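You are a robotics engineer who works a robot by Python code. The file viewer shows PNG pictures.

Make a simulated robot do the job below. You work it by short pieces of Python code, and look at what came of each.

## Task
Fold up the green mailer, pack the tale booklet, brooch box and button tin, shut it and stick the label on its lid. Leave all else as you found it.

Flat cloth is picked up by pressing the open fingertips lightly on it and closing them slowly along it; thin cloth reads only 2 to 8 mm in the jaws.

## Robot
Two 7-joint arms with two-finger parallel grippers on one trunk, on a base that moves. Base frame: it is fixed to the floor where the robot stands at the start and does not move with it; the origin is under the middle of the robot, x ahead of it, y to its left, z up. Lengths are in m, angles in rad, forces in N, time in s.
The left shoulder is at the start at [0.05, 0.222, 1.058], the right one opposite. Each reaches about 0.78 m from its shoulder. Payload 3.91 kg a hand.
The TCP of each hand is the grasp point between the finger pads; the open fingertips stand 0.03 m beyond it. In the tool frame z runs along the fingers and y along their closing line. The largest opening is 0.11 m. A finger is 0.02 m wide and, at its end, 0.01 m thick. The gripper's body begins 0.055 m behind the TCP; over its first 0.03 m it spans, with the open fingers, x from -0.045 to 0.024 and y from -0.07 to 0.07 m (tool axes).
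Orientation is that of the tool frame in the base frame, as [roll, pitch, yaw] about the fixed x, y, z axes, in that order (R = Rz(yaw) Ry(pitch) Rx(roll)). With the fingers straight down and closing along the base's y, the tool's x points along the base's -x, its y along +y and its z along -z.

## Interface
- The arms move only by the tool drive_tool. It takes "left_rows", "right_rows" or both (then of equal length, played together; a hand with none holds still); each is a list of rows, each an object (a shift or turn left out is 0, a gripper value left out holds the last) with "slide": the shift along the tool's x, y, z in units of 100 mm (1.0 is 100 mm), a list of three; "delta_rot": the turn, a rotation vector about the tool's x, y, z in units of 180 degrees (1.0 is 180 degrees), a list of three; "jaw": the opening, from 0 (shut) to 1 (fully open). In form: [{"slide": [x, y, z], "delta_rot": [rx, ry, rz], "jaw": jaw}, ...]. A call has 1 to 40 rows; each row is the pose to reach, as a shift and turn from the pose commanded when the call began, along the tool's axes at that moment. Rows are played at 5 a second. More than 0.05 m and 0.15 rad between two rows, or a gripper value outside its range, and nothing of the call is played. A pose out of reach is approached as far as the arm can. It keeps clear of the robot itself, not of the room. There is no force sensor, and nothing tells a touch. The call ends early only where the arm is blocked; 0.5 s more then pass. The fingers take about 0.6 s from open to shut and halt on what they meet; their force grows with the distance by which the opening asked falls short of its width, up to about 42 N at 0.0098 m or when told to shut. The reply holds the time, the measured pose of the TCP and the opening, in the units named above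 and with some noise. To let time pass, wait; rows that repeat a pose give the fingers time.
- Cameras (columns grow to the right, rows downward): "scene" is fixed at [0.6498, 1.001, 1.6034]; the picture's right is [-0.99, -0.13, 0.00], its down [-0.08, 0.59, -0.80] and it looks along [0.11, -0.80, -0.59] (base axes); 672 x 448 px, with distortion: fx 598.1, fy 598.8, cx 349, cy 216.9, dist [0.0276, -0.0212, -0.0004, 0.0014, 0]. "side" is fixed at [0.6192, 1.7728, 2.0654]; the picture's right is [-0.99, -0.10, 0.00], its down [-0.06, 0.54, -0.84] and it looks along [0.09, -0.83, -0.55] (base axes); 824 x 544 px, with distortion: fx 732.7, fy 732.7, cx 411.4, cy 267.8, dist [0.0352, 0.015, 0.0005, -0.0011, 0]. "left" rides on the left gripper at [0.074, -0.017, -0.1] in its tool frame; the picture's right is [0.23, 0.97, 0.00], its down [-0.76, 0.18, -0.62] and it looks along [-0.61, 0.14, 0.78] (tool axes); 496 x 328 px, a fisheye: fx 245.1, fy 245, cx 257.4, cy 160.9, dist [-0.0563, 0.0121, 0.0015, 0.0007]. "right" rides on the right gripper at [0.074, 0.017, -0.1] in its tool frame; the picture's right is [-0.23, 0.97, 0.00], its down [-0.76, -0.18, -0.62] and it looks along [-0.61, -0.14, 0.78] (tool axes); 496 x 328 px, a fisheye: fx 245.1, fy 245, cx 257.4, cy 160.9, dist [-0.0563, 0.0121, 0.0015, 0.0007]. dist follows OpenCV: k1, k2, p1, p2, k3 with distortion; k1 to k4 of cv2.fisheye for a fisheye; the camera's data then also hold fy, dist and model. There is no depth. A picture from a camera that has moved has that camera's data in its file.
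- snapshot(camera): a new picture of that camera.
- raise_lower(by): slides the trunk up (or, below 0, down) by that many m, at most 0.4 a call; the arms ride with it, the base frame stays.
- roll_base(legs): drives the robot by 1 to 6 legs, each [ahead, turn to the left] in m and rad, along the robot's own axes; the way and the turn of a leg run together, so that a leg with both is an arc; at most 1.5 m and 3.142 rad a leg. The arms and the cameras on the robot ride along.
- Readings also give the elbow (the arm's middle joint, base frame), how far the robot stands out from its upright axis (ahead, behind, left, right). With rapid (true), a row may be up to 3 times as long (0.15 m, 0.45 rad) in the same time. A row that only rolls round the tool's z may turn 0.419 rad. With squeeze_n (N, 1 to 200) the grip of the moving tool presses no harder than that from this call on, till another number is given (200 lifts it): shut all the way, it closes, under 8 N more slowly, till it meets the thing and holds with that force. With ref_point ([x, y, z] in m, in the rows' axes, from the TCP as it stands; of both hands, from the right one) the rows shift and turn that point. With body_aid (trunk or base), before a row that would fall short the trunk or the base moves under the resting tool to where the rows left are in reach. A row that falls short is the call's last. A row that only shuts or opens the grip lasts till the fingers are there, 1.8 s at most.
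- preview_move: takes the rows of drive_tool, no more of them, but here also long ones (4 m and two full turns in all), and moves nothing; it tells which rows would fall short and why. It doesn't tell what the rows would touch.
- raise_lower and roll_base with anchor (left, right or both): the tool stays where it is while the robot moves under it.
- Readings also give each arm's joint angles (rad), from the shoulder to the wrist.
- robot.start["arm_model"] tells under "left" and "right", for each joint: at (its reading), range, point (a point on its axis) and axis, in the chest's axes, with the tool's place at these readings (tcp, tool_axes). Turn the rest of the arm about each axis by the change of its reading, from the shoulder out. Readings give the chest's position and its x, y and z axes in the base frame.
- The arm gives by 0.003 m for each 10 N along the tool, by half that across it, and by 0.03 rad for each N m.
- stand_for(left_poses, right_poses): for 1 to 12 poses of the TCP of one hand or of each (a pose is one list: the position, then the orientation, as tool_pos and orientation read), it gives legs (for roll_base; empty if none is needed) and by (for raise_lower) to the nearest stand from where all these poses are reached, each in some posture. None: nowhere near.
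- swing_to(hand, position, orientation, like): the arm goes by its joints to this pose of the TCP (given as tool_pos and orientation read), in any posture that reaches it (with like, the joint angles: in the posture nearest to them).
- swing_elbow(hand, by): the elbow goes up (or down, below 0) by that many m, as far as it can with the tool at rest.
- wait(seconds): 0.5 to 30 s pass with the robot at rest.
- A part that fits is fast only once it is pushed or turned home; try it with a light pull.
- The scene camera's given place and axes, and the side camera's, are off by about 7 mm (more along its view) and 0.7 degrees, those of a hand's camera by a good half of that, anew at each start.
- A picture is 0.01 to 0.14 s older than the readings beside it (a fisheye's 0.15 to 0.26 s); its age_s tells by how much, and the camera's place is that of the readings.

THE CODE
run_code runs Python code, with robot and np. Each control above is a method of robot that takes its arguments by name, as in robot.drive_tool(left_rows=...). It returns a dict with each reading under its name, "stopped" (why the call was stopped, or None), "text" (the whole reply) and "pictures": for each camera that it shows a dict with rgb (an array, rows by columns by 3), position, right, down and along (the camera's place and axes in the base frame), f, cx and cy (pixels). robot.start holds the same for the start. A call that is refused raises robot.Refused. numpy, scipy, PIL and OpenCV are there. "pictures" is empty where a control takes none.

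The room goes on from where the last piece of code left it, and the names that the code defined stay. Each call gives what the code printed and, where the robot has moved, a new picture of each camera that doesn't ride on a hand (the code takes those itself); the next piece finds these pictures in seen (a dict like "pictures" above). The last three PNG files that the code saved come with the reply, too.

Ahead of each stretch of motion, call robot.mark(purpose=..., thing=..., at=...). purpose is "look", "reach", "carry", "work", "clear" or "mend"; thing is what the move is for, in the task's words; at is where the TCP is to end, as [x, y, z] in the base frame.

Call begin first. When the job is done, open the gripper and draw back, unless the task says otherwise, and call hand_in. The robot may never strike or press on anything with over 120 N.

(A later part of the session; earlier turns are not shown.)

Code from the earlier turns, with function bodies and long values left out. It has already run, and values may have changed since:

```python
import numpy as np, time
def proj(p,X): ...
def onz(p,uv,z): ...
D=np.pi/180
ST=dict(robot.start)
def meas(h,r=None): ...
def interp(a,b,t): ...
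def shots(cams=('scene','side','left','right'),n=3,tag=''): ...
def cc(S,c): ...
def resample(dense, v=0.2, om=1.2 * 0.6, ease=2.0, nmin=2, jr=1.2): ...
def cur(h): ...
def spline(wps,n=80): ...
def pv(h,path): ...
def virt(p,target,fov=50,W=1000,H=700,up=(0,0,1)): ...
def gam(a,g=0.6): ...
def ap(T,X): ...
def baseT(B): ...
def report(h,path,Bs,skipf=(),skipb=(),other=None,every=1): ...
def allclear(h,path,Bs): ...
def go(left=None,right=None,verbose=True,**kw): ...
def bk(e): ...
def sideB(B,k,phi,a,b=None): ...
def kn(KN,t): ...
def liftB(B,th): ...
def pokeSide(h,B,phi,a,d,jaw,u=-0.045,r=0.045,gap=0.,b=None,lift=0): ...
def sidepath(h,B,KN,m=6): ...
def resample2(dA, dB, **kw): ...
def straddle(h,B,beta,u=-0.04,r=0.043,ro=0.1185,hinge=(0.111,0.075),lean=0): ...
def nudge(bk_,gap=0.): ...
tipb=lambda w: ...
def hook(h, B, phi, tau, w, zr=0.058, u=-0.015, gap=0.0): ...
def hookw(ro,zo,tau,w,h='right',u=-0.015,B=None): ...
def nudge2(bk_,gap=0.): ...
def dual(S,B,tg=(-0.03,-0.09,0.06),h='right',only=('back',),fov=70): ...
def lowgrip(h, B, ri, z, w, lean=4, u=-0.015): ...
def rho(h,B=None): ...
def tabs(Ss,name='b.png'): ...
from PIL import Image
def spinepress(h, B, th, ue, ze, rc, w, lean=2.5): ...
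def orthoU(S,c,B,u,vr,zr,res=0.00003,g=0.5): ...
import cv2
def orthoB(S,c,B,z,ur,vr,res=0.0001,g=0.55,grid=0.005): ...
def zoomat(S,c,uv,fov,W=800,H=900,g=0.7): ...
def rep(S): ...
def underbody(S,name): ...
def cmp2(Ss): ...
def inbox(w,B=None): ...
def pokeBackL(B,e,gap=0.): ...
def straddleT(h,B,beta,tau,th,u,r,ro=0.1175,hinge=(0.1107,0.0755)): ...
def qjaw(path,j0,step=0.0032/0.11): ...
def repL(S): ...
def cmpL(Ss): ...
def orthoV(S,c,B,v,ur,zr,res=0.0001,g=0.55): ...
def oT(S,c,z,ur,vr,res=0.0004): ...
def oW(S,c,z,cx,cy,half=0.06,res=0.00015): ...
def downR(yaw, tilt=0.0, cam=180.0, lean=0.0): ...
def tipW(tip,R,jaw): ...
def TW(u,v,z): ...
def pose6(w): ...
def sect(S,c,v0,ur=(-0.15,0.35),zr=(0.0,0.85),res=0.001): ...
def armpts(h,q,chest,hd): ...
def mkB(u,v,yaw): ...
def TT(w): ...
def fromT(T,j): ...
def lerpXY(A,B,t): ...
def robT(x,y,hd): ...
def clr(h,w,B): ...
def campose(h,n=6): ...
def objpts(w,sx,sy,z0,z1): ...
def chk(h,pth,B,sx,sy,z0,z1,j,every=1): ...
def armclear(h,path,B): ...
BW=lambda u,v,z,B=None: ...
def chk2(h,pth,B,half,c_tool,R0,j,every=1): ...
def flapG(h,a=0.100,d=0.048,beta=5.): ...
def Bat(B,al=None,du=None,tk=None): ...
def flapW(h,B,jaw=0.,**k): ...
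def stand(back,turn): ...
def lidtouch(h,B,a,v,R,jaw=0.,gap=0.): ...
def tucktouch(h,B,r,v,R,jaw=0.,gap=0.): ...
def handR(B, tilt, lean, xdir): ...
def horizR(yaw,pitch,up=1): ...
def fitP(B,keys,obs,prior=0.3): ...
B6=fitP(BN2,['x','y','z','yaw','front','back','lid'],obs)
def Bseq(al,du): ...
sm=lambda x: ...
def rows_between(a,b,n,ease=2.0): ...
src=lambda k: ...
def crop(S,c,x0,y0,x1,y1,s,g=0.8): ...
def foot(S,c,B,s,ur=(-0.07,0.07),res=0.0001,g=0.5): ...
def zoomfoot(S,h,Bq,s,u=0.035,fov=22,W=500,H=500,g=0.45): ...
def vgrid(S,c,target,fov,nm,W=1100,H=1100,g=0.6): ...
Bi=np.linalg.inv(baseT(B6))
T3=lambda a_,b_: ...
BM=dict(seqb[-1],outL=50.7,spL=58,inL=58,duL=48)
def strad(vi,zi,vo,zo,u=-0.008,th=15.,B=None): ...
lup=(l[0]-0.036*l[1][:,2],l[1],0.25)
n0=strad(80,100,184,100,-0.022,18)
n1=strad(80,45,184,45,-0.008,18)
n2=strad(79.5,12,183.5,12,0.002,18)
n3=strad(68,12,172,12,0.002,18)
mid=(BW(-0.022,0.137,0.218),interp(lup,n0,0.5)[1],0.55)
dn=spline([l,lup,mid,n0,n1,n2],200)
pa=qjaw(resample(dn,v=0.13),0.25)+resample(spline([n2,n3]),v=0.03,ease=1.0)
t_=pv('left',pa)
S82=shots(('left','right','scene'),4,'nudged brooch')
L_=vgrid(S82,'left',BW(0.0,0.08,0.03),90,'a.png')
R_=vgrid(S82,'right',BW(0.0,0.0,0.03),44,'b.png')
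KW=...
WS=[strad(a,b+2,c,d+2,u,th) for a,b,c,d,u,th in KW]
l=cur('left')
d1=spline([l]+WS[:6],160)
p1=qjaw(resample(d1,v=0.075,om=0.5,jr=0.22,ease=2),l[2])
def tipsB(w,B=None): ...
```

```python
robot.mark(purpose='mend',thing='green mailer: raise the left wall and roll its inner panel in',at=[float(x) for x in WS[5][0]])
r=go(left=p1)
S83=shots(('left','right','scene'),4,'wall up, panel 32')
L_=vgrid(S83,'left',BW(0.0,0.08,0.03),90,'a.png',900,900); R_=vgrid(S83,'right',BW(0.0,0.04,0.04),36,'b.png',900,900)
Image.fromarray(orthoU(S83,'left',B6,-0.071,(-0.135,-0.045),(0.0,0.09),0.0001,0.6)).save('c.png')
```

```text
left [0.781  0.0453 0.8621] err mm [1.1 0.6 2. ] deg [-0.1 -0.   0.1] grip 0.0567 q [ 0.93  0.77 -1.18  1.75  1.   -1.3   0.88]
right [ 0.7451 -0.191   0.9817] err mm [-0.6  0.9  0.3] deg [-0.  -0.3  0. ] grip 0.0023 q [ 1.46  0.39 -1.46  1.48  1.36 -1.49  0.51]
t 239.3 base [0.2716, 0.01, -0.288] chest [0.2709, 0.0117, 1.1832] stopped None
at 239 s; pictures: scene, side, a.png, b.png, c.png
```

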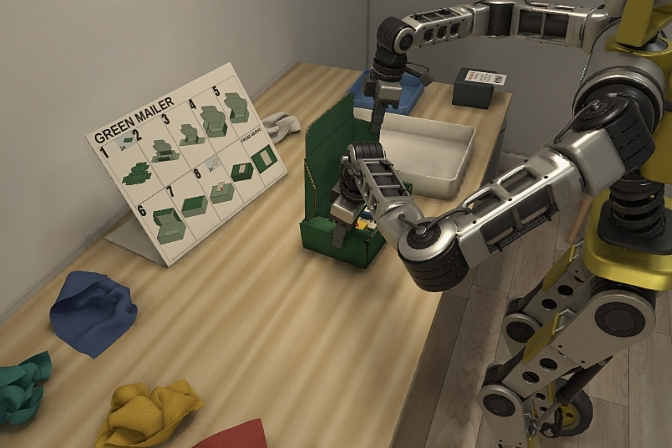

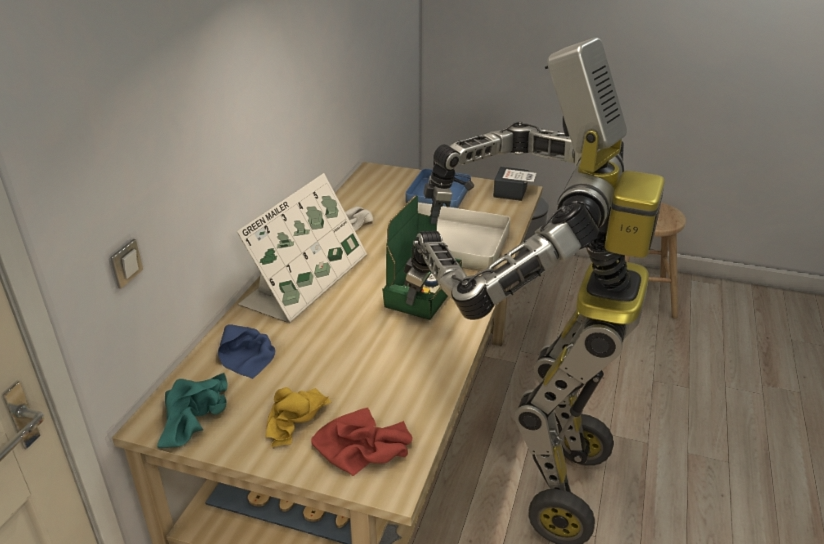

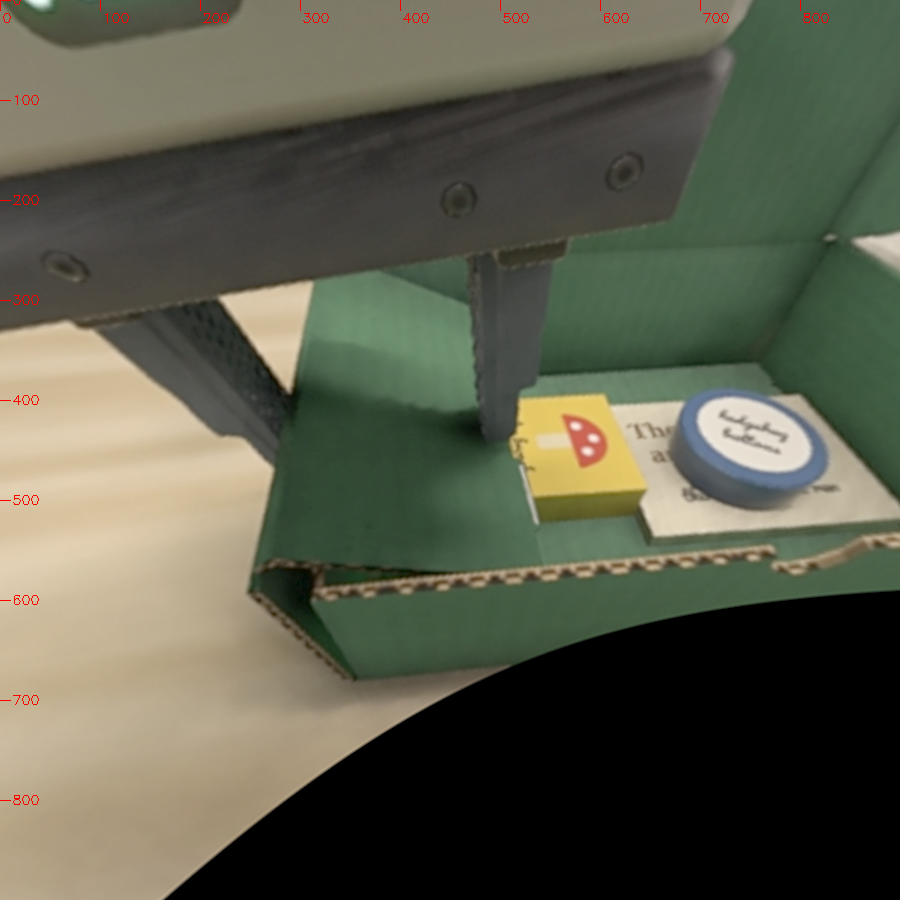

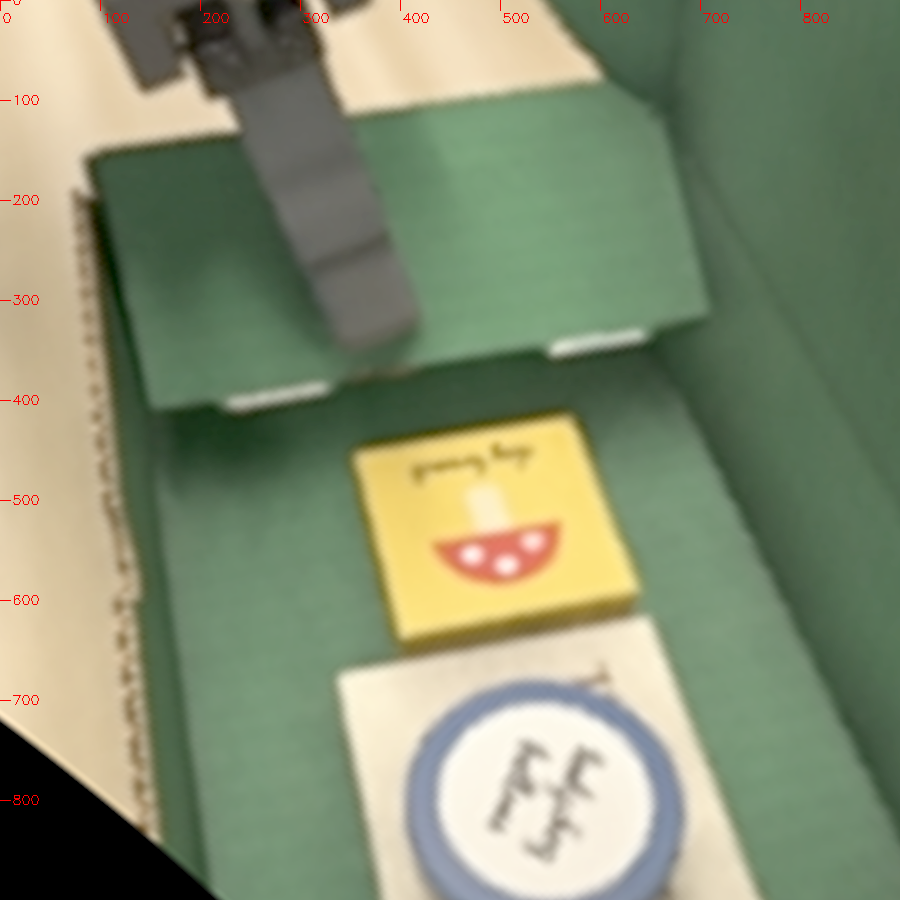

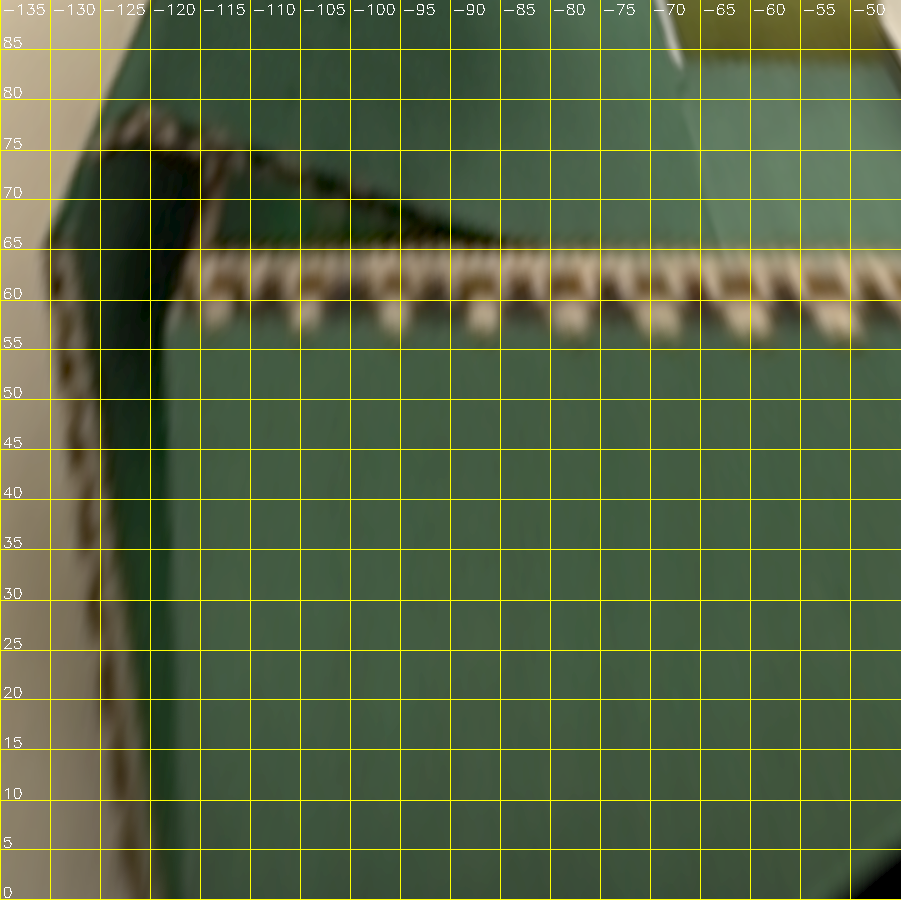

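```python
print('cam',(ap(Bi,cc(S83,'left')['position'])*1e3).round(1))
p,R=meas('left'); print(tipsB((p,R,ST['left_grip_width']/0.11)))
for nm,uv,z in(('front wall top L',(315,598),71),('front wall top mid',(600,573),71),('notch L',(772,552),71),('outer top',(251,595),70),('hinge',(272,564),74),('floor front corner',(352,680),0),('floor RB',(760,363),1.2),('bro LF',(527,494),20.5),('bro RF',(645,491),20.5)):
    print(nm,(ap(Bi,onz(L_,np.array(uv,float),B6['z']+(z+1.5)*1e-3))*1e3).round(1))
for nm,uv,z in(('front wall top L',(76,192),71),('bro LF',(354,454),20.5),('bro LB',(572,413),20.5)):
    print(nm,(ap(Bi,onz(R_,np.array(uv,float),B6['z']+z*1e-3))*1e3).round(1))
print(*T3((537,521),(225,404)))
print(robot.snapshot(camera='left')['text'][:300])
a=np.hstack([virt(cc(S,'right'),BW(0.0,0.0,0.04),50,700,800,(0,0,1))['rgb'] for S in (S82,S83)]); Image.fromarray(gam(a,0.6)).save('a.png')
```

```text
cam [[-118.9   89.9  161.9]]
[[-17.7, 68.3, 52.4], [-17.8, 124.5, 45.5]]
front wall top L [[-77.1 113.5  72.5]]
front wall top mid [[-77.8  53.3  72.5]]
notch L [[-76.8  13.7  72.5]]
outer top [[-74.6 127.2  71.5]]
hinge [[-70.  122.4  75.5]]
floor front corner [[-73.5 117.5   1.5]]
floor RB [[  71.3 -108.9    2.7]]
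bro LF [[-19.9  49.9  22. ]]
bro RF [[-23.2   4.3  22. ]]
front wall top L [[-75.6 114.4  71. ]]
bro LF [[-20.6  58.6  20.5]]
bro LB [[36.9 58.6 20.5]]
[-49.6  56.7  49. ] [array([1. , 1.7]), array([ 1.7, -1.7])]
taken
at 239 s; pictures: a.png
```

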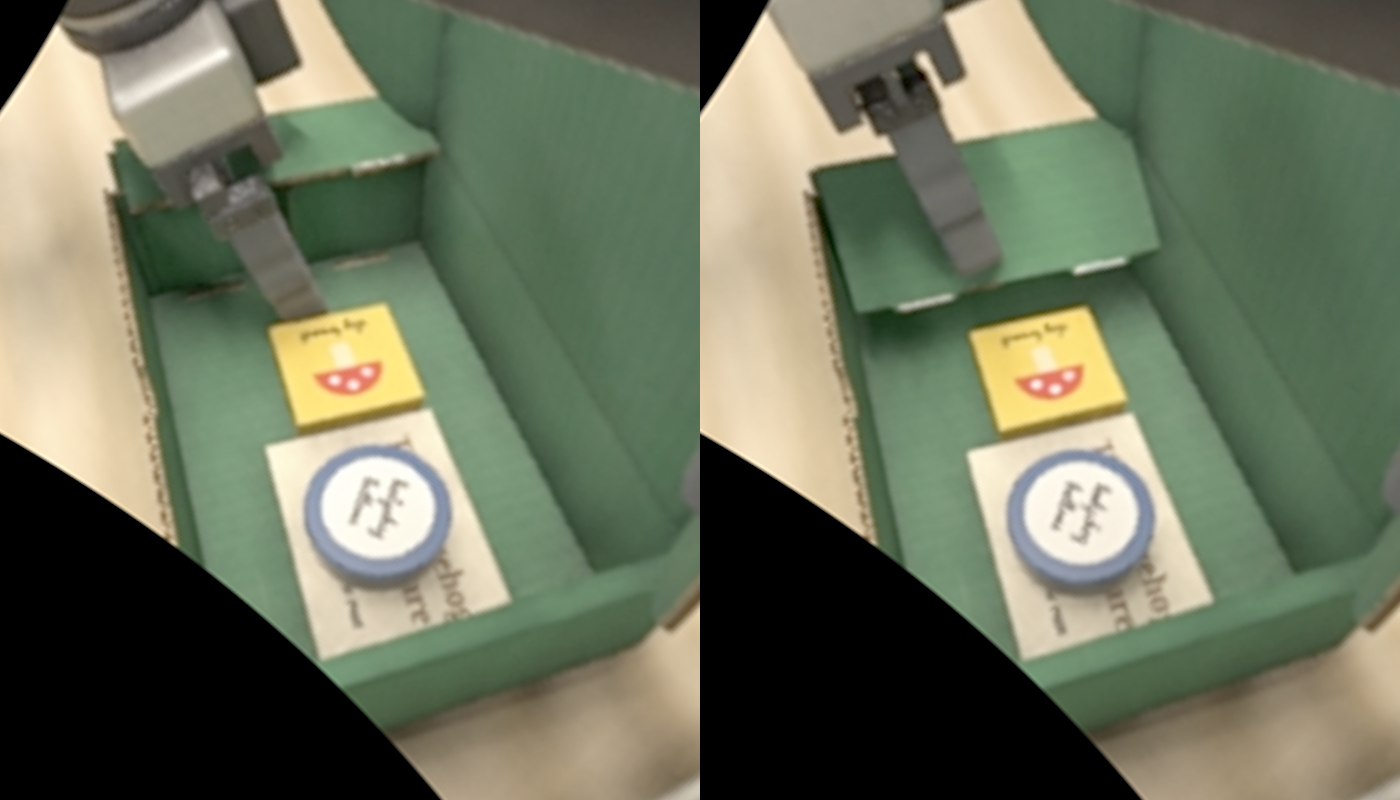

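```python
print([round(w[2]*110,1) for w in p1[-6:]])
S84=shots(('left',),4,'check jaw'); pc=cc(S84,'left'); p,R=meas('left')
im=cv2.resize(gam(S84['left']['rgb'],0.6),None,fx=3,fy=3,interpolation=cv2.INTER_CUBIC)
for w,col in((0.0567,(255,0,0)),(0.050,(0,0,255))):
    for s in(1,-1):
        uv=proj(pc,np.array([p+R@np.array([0.01,s*w/2,z]) for z in(0.03,-0.045)]))
        cv2.line(im,tuple(((uv[0]+.5)*3).astype(int)),tuple(((uv[1]+.5)*3).astype(int)),col,1)
Image.fromarray(im).save('a.png')
pc=cc(S82,'left'); p,R=meas('left',S82['st'])
im=cv2.resize(gam(S82['left']['rgb'],0.6),None,fx=3,fy=3,interpolation=cv2.INTER_CUBIC)
for s in(1,-1):
    uv=proj(pc,np.array([p+R@np.array([0.01,s*0.1036/2,z]) for z in(0.03,-0.045)])); cv2.line(im,tuple(((uv[0]+.5)*3).astype(int)),tuple(((uv[1]+.5)*3).astype(int)),(255,0,0),1)
Image.fromarray(im).save('b.png')
```

```text
[np.float64(61.1), np.float64(56.7), np.float64(56.7), np.float64(50.4), np.float64(50.4), np.float64(50.4)]
at 239 s; pictures: a.png, b.png
```

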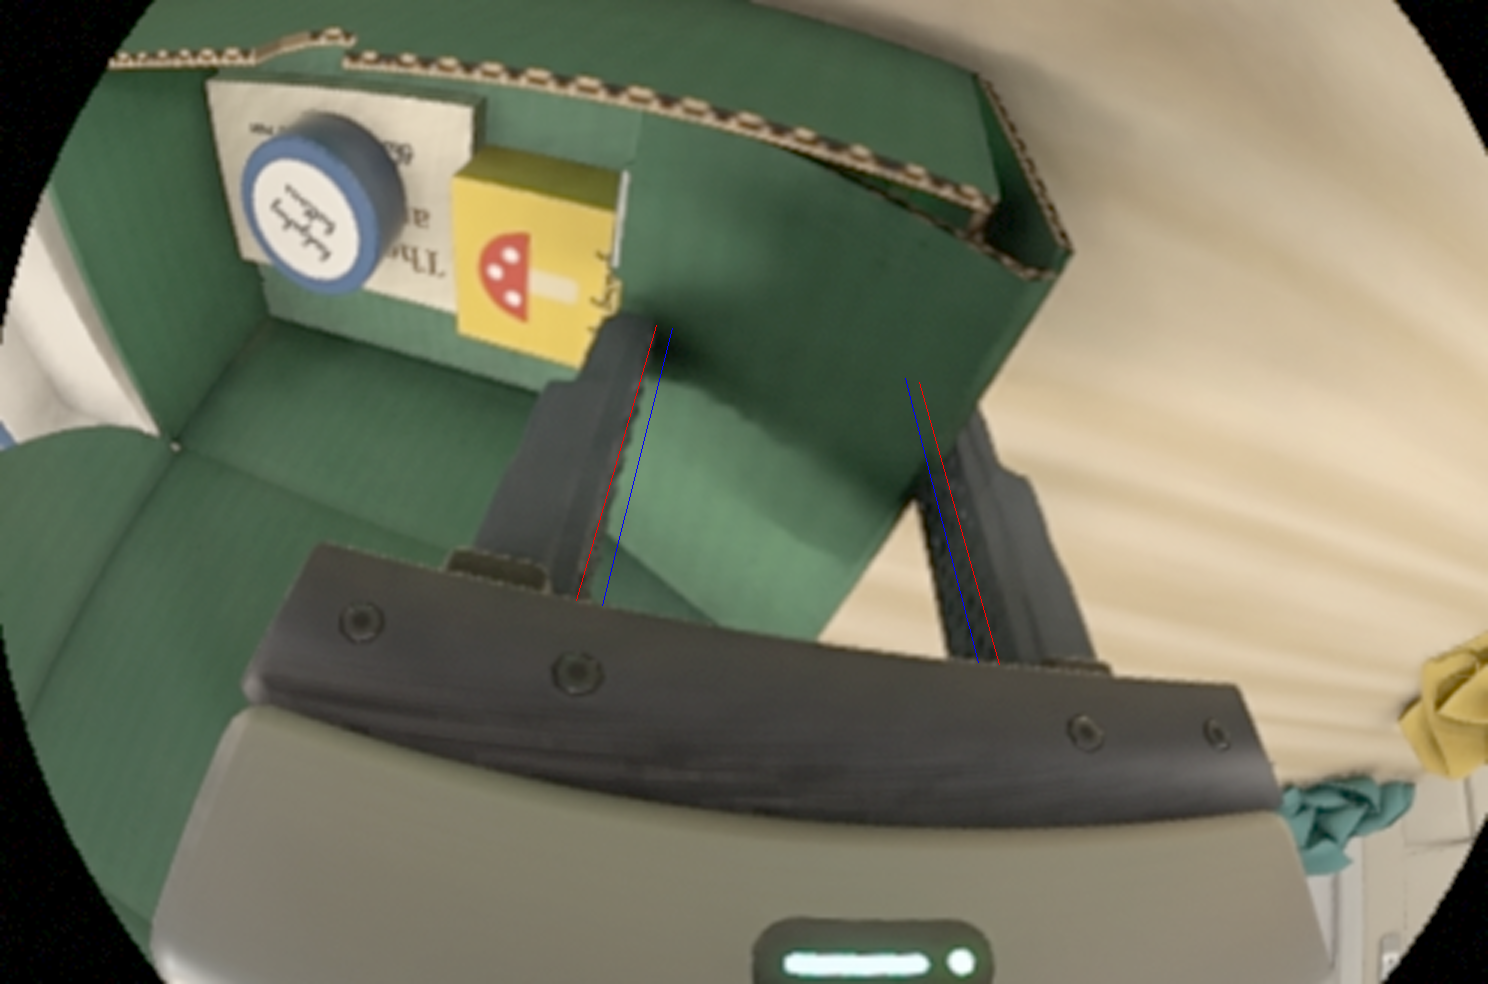

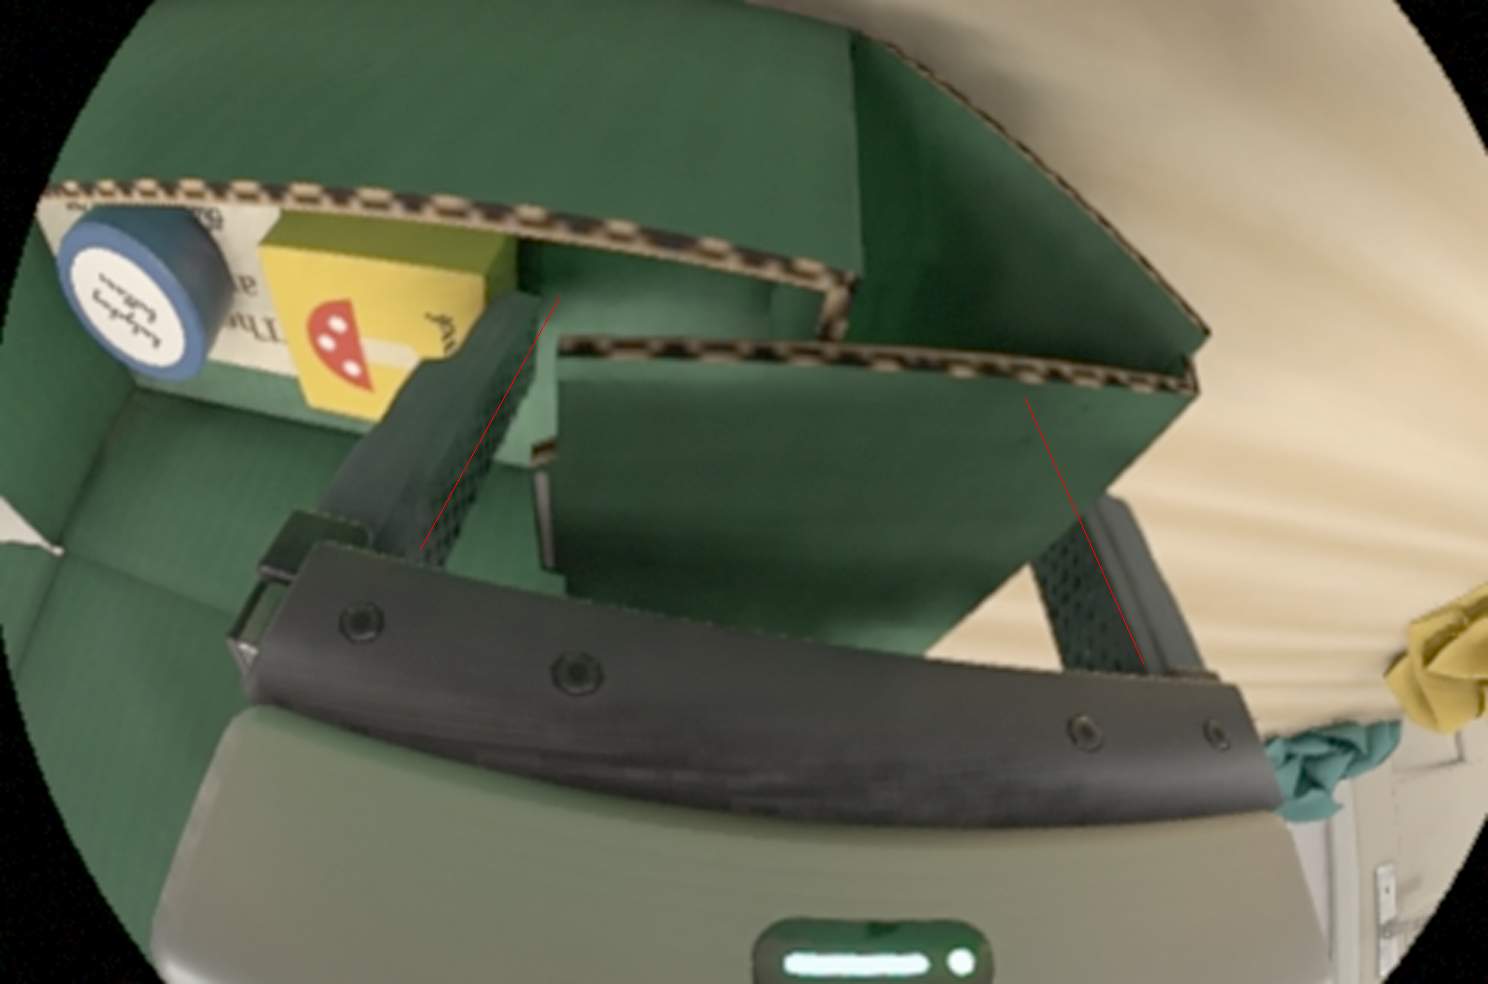

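```python
KW=[(68,56.5,124,48,-0.009,15),(64.5,55,119.6,46,-0.009,15),(64.7,47.5,119,42,-0.008,15),(66.4,41.3,118.7,39,-0.007,15),(71.4,33,118.2,32,-0.006,15),(78.4,25.5,117.7,25,-0.004,15),(85,21,117.5,21.3,-0.003,15)]
WS=[strad(a,b+1,c,d+1,u,th) for a,b,c,d,u,th in KW]
l=cur('left'); l=(l[0],l[1],0.0567/0.11)
p2=[WS[0],WS[1],WS[1]]+resample(spline(WS[1:],120),v=0.03,om=0.3,jr=0.16,ease=1.5)
p2=[(w[0],w[1],0.056/0.11) for w in p2[:3]]+qjaw(p2[3:],0.056/0.11); print(len(p2),[round(w[2]*110,1) for w in p2])
k=[i for i,w in enumerate(p2) if w[2]*110<44][0]; print(k,tipsB(p2[k]))
robot.mark(purpose='mend',thing='green mailer: roll the left inner panel down',at=[float(x) for x in WS[-1][0]])
r=go(left=p2[:k+1],squeeze_n=25)
S85=shots(('left','right'),4,'panel 50')
p,R=meas('left'); print(tipsB((p,R,ST['left_grip_width']/0.11)))
L_=vgrid(S85,'left',BW(0.0,0.08,0.03),90,'a.png',900,900); R_=vgrid(S85,'right',BW(0.0,0.04,0.04),36,'b.png',900,900)
```

```text
13 [56.0, 56.0, 56.0, 56.0, 56.0, np.float64(50.5), np.float64(50.5), np.float64(44.4), np.float64(44.4), np.float64(38.2), np.float64(38.2), np.float64(32.5), np.float64(32.5)]
9 [[-13.7, 78.8, 26.8], [-13.7, 117.0, 26.3]]
left [0.7844 0.0425 0.8412] err mm [0.2 0.3 1.3] deg [0.1 0.1 0. ] grip 0.0359 q [ 0.94  0.7  -1.24  1.7   0.9  -1.35  0.9 ]
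right [ 0.7451 -0.1912  0.982 ] err mm [-0.6  0.7  0.6] deg [-0.2 -0.4 -0.2] grip 0.0023 q [ 1.46  0.39 -1.46  1.49  1.36 -1.49  0.51]
t 241.9 base [0.2716, 0.01, -0.288] chest [0.2709, 0.0118, 1.1831] stopped None
[[-13.7, 80.4, 28.1], [-13.7, 116.3, 27.6]]
at 242 s; pictures: scene, side, a.png, b.png
```

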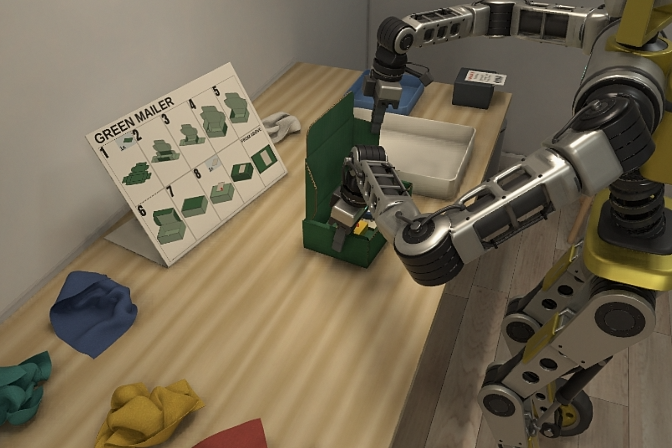

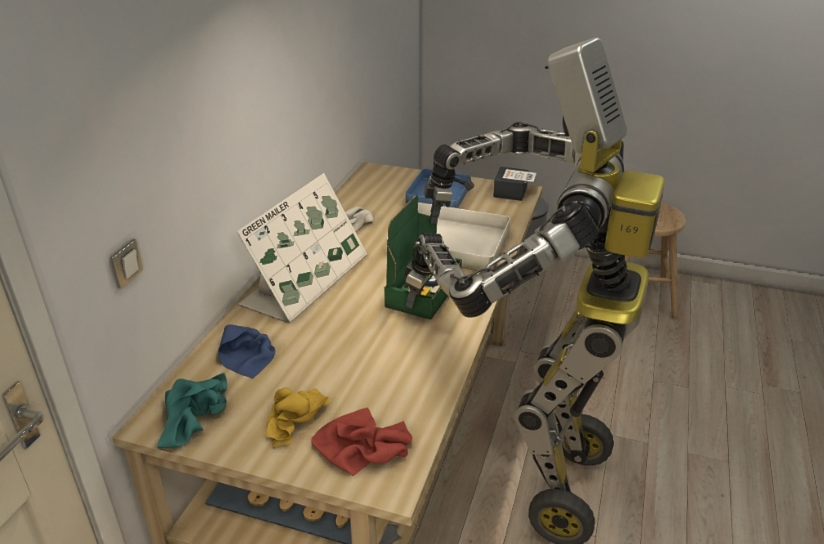

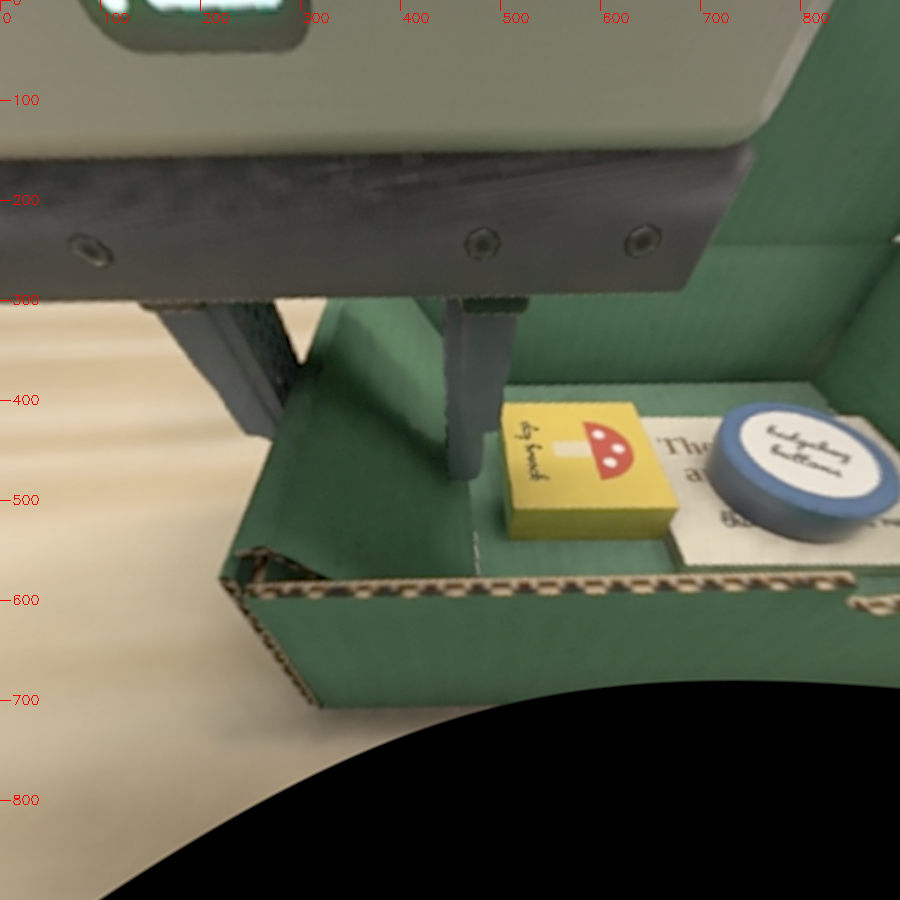

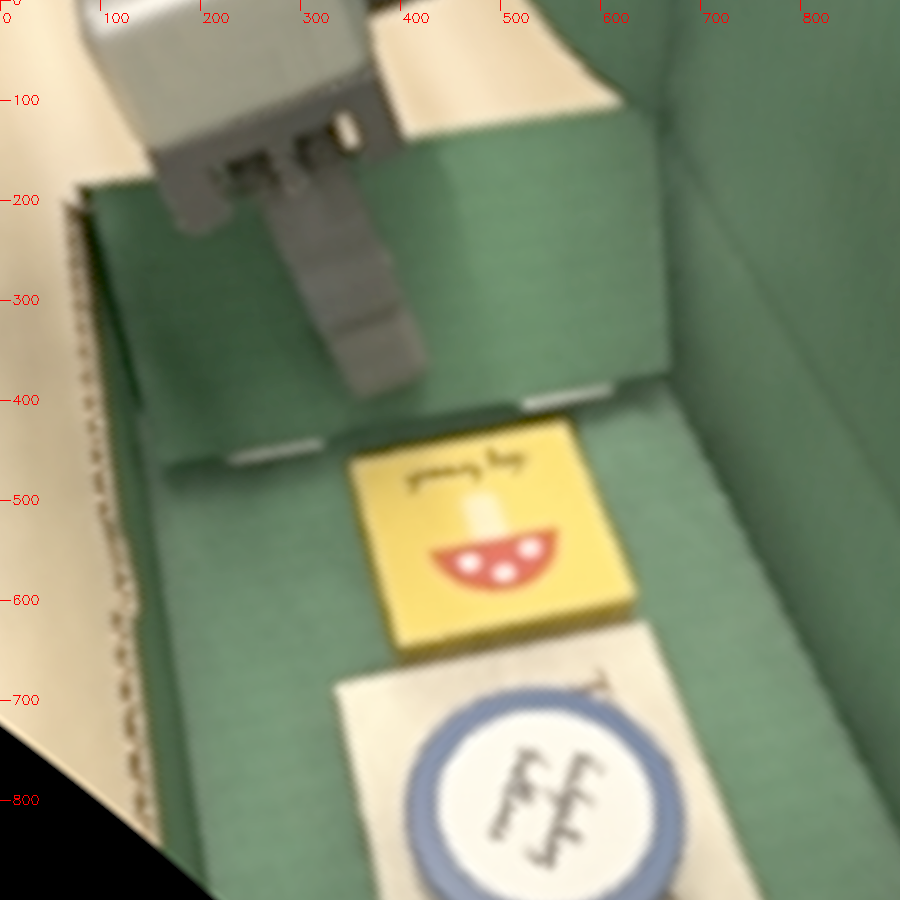

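```python
for nm,uv,z in(('front wall top L',(241,592),71),('notch L',(852,583),71),('outer top',(221,578),70),('hinge',(262,550),75),('floor front corner',(320,707),0),('floor RB',(810,382),1.2),('bro LF',(511,509),20.5),('back wall foot',(560,384),1.2)):
    print(nm,(ap(Bi,onz(L_,np.array(uv,float),B6['z']+(z+1.5)*1e-3))*1e3).round(1))
for nm,uv,z in(('front wall top L',(67,204),71),('bro LF',(349,462),20.5),('bro LB',(568,418),20.5)):
    print(nm,(ap(Bi,onz(R_,np.array(uv,float),B6['z']+z*1e-3))*1e3).round(1))
Image.fromarray(orthoU(S85,'left',B6,-0.071,(-0.130,-0.085),(0.055,0.09),0.00004,0.6)).save('c.png')
```

```text
front wall top L [[-77.4 113.2  72.5]]
notch L [[-77.1  11.3  72.5]]
outer top [[-74.2 117.9  71.5]]
hinge [[-72.  110.1  76.5]]
floor front corner [[-74.6 115.1   1.5]]
floor RB [[  73.9 -109.8    2.7]]
bro LF [[-21.6  57.6  22. ]]
back wall foot [[73.9 20.   2.7]]
front wall top L [[-77.8 111.2  71. ]]
bro LF [[-22.2  56.5  20.5]]
bro LB [[35.6 57.1 20.5]]
at 242 s; pictures: c.png
```

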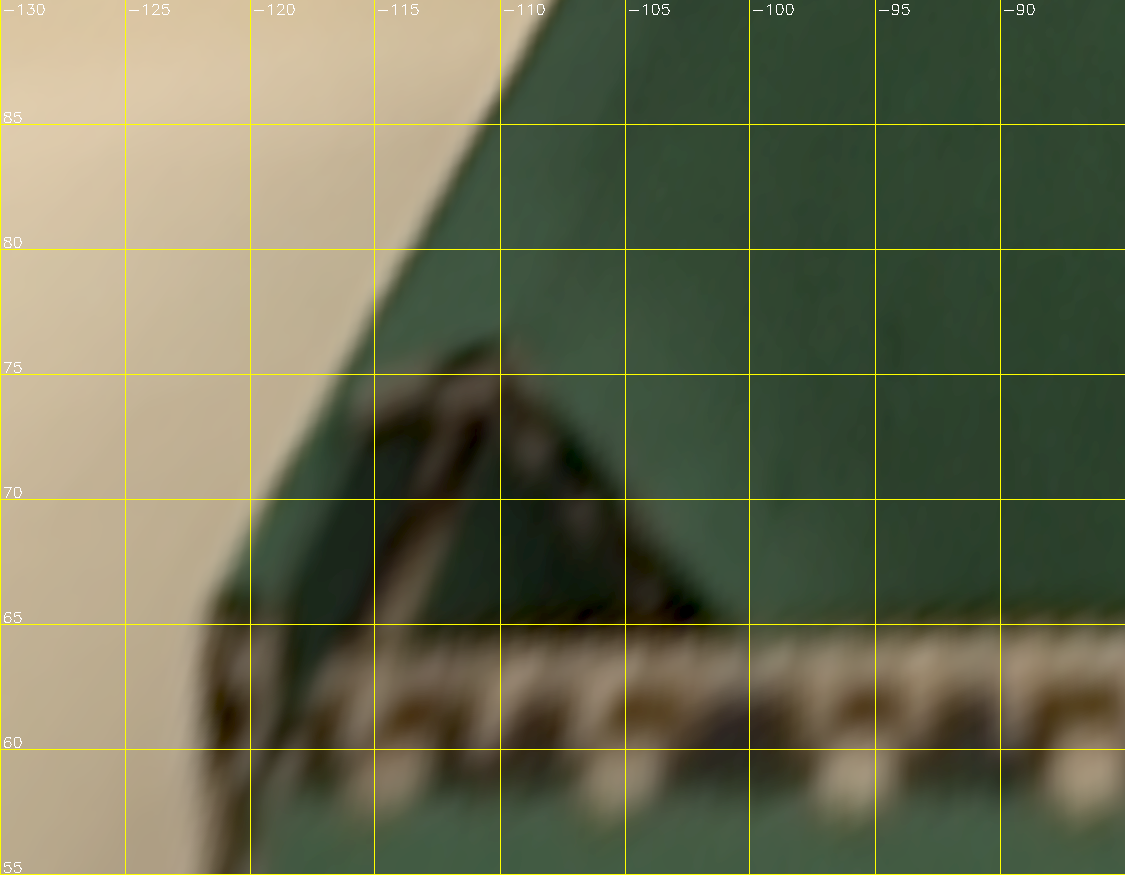

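```python
def lowp(vi,z,vo,u=-0.002,th=15,lean=-1.0):
    w=vo-vi; dz=w*np.tan(lean*D)/2; return strad(vi,z+dz,vo,z-dz,u,th)
p3=[lowp(83,23.5,116,-0.003,15,0),lowp(85.5,21,116,lean=0),lowp(90,21,116,lean=-0.5),lowp(95,21.3,116),lowp(100,21.8,116),lowp(104,22.4,116),lowp(106.8,23,115.9)]
p3[-1]=(p3[-1][0],p3[-1][1],0.0); p3.append(p3[-1])
print([round(w[2]*110,1) for w in p3])
rr=cur('right'); pr=[rr]*3+[(rr[0],rr[1],0.12)]
robot.mark(purpose='mend',thing='green mailer: pinch the foot of the left inner panel over its slots',at=[float(x) for x in p3[-1][0]])
r=go(left=p3,right=pr,squeeze_n=25)
S86=shots(('left','right'),6,'low pinch 2')
p,R=meas('left'); print(tipsB((p,R,ST['left_grip_width']/0.11)))
L_=vgrid(S86,'left',BW(0.0,0.09,0.02),80,'a.png',900,900); R_=vgrid(S86,'right',BW(0.0,0.09,0.03),28,'b.png',1000,800)
Image.fromarray(orthoU(S86,'left',B6,-0.071,(-0.130,-0.085),(0.055,0.09),0.00005,0.6)).save('c.png')
```

```text
[np.float64(33.0), np.float64(30.5), np.float64(26.0), np.float64(21.0), np.float64(16.0), np.float64(12.0), 0.0, 0.0]
left [0.7907 0.0537 0.8367] err mm [0.4 0.4 0.3] deg [-0.1  0.2  0.2] grip 0.0084 q [ 0.94  0.72 -1.24  1.68  0.89 -1.35  0.88]
right [ 0.7459 -0.1899  0.9816] err mm [0.2 2.  0.2] deg [0.3 0.1 0.1] grip 0.0128 q [ 1.46  0.39 -1.46  1.48  1.37 -1.49  0.5 ]
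t 243.8 base [0.2716, 0.01, -0.288] chest [0.2709, 0.0118, 1.1831] stopped None
[[-11.5, 107.6, 23.3], [-11.5, 116.0, 23.4]]
at 244 s; pictures: scene, side, a.png, b.png, c.png
```

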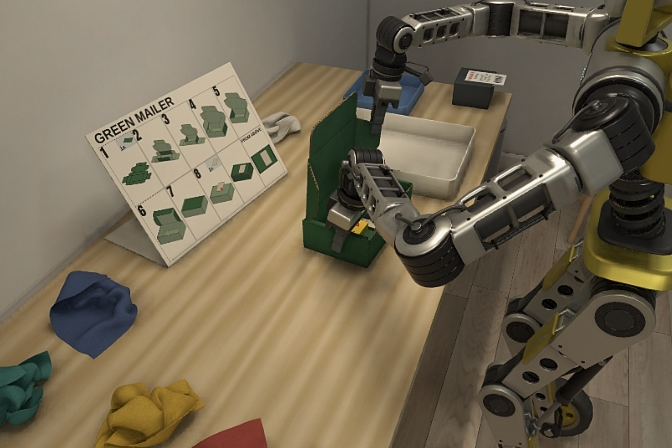

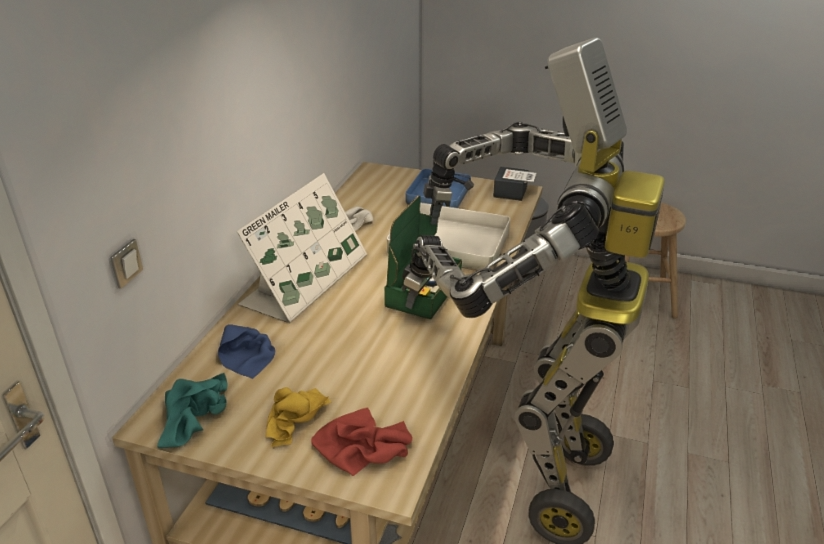

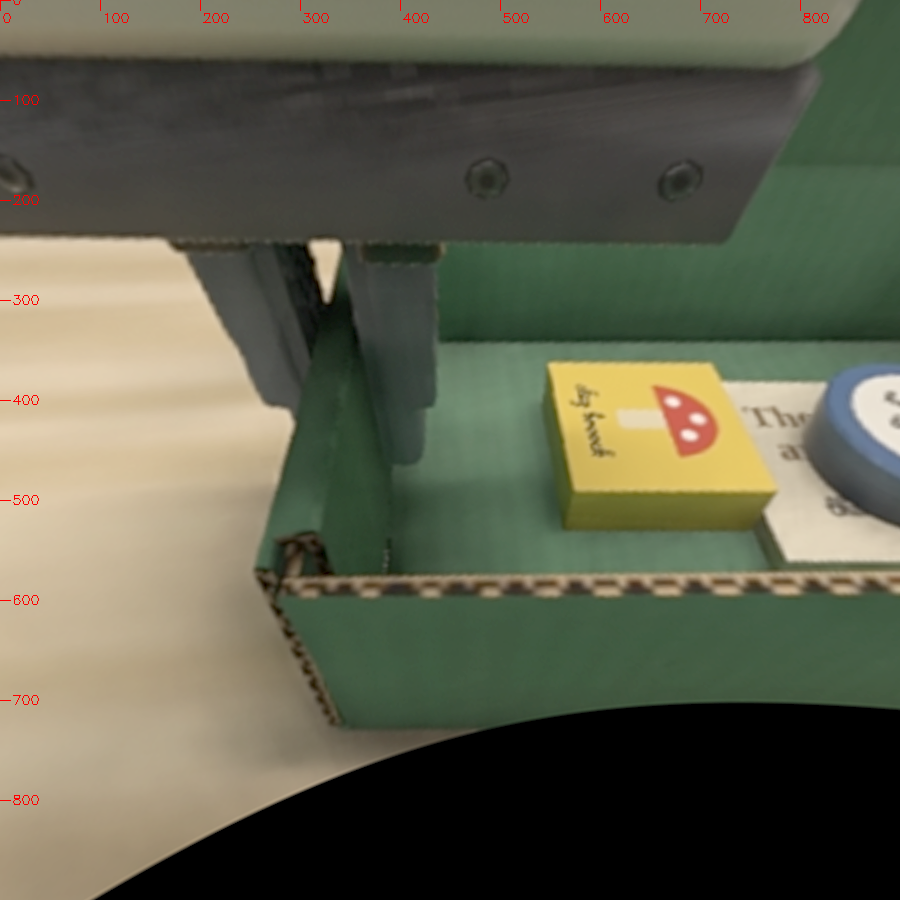

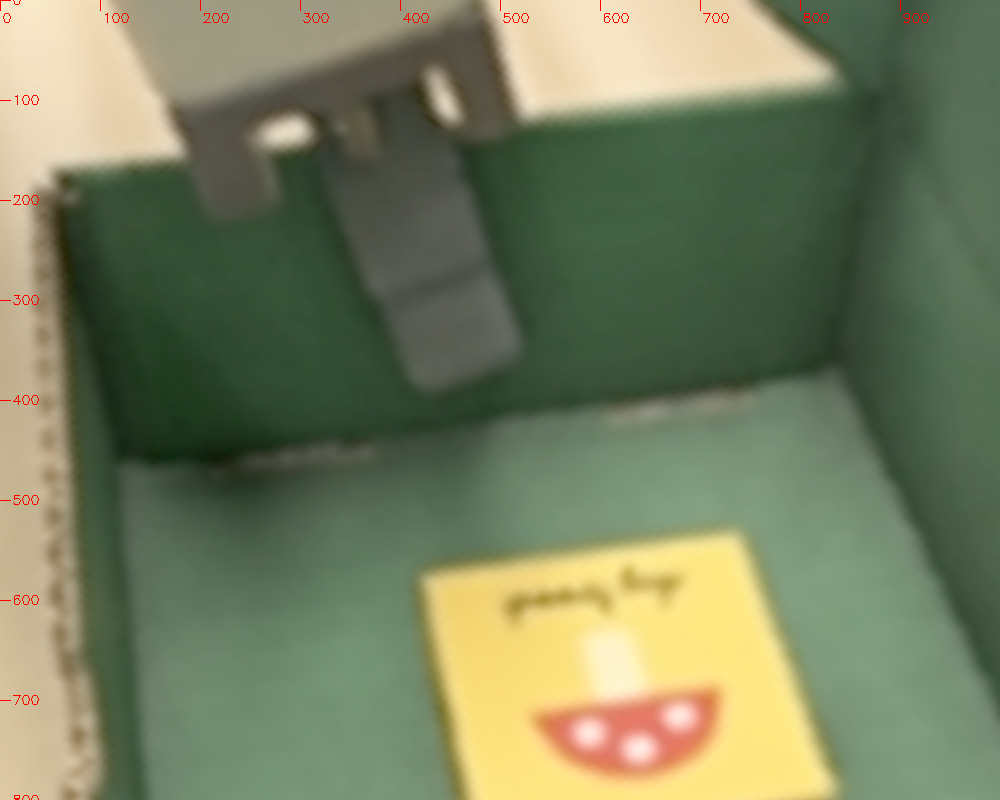

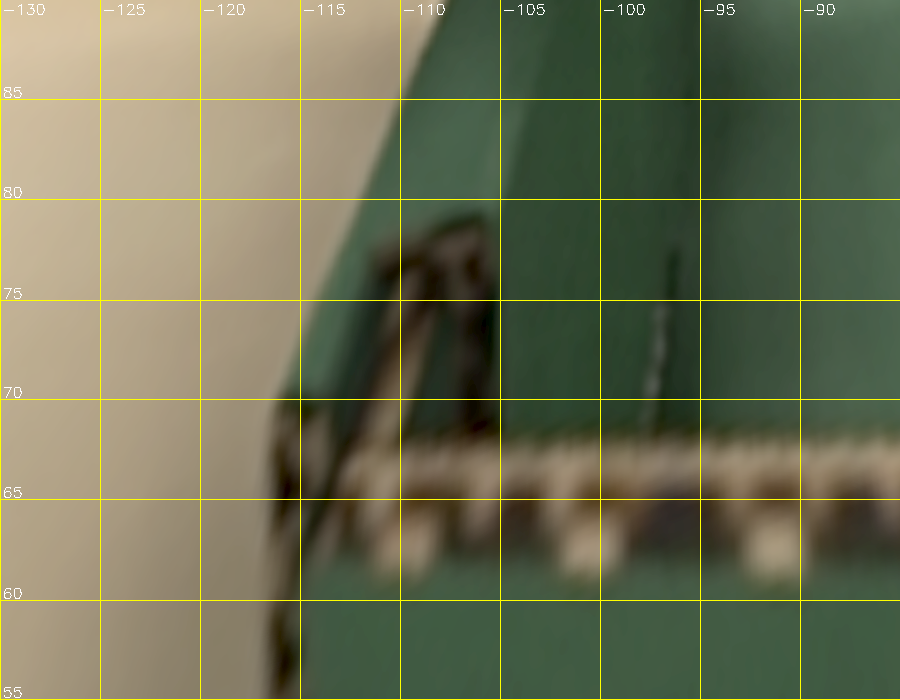

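```python
l=cur('left'); w=(l[0],l[1],0.0135/0.11)
robot.mark(purpose='mend',thing='green mailer: let the left tabs catch in their slots',at=[float(x) for x in w[0]])
r=go(left=[w])
S87=shots(('left','right'),8,'eased')
def seatview(Ss):
    Image.fromarray(np.hstack([orthoU(S,'left',B6,-0.071,(-0.124,-0.094),(0.058,0.088),0.00006,0.6) for S in Ss])).save('a.png')
    ims=[]
    for S in Ss:
        im=virt(cc(S,'right'),BW(0.0,0.108,0.004),22,1200,260,(0,0,1))['rgb']; ims.append(np.clip(gam(im,0.6).astype(float)*1.25,0,255).astype(np.uint8))
    Image.fromarray(np.vstack(ims)).save('b.png')
seatview([S86,S87]); L_=vgrid(S87,'left',BW(0.0,0.10,0.03),60,'c.png',900,900)
```

```text
left [0.7907 0.054  0.838 ] err mm [0.4 0.7 1.6] deg [-0.2 -0.1  0.3] grip 0.0137 q [ 0.94  0.72 -1.24  1.68  0.88 -1.35  0.88]
right [ 0.7459 -0.1899  0.9816] err mm [0.2 2.  0.2] deg [0.3 0.1 0.1] grip 0.0128 q [ 1.46  0.39 -1.46  1.48  1.37 -1.49  0.5 ]
t 244.3 base [0.2716, 0.01, -0.288] chest [0.271, 0.0117, 1.1831] stopped None
at 244 s; pictures: scene, side, a.png, b.png, c.png
```

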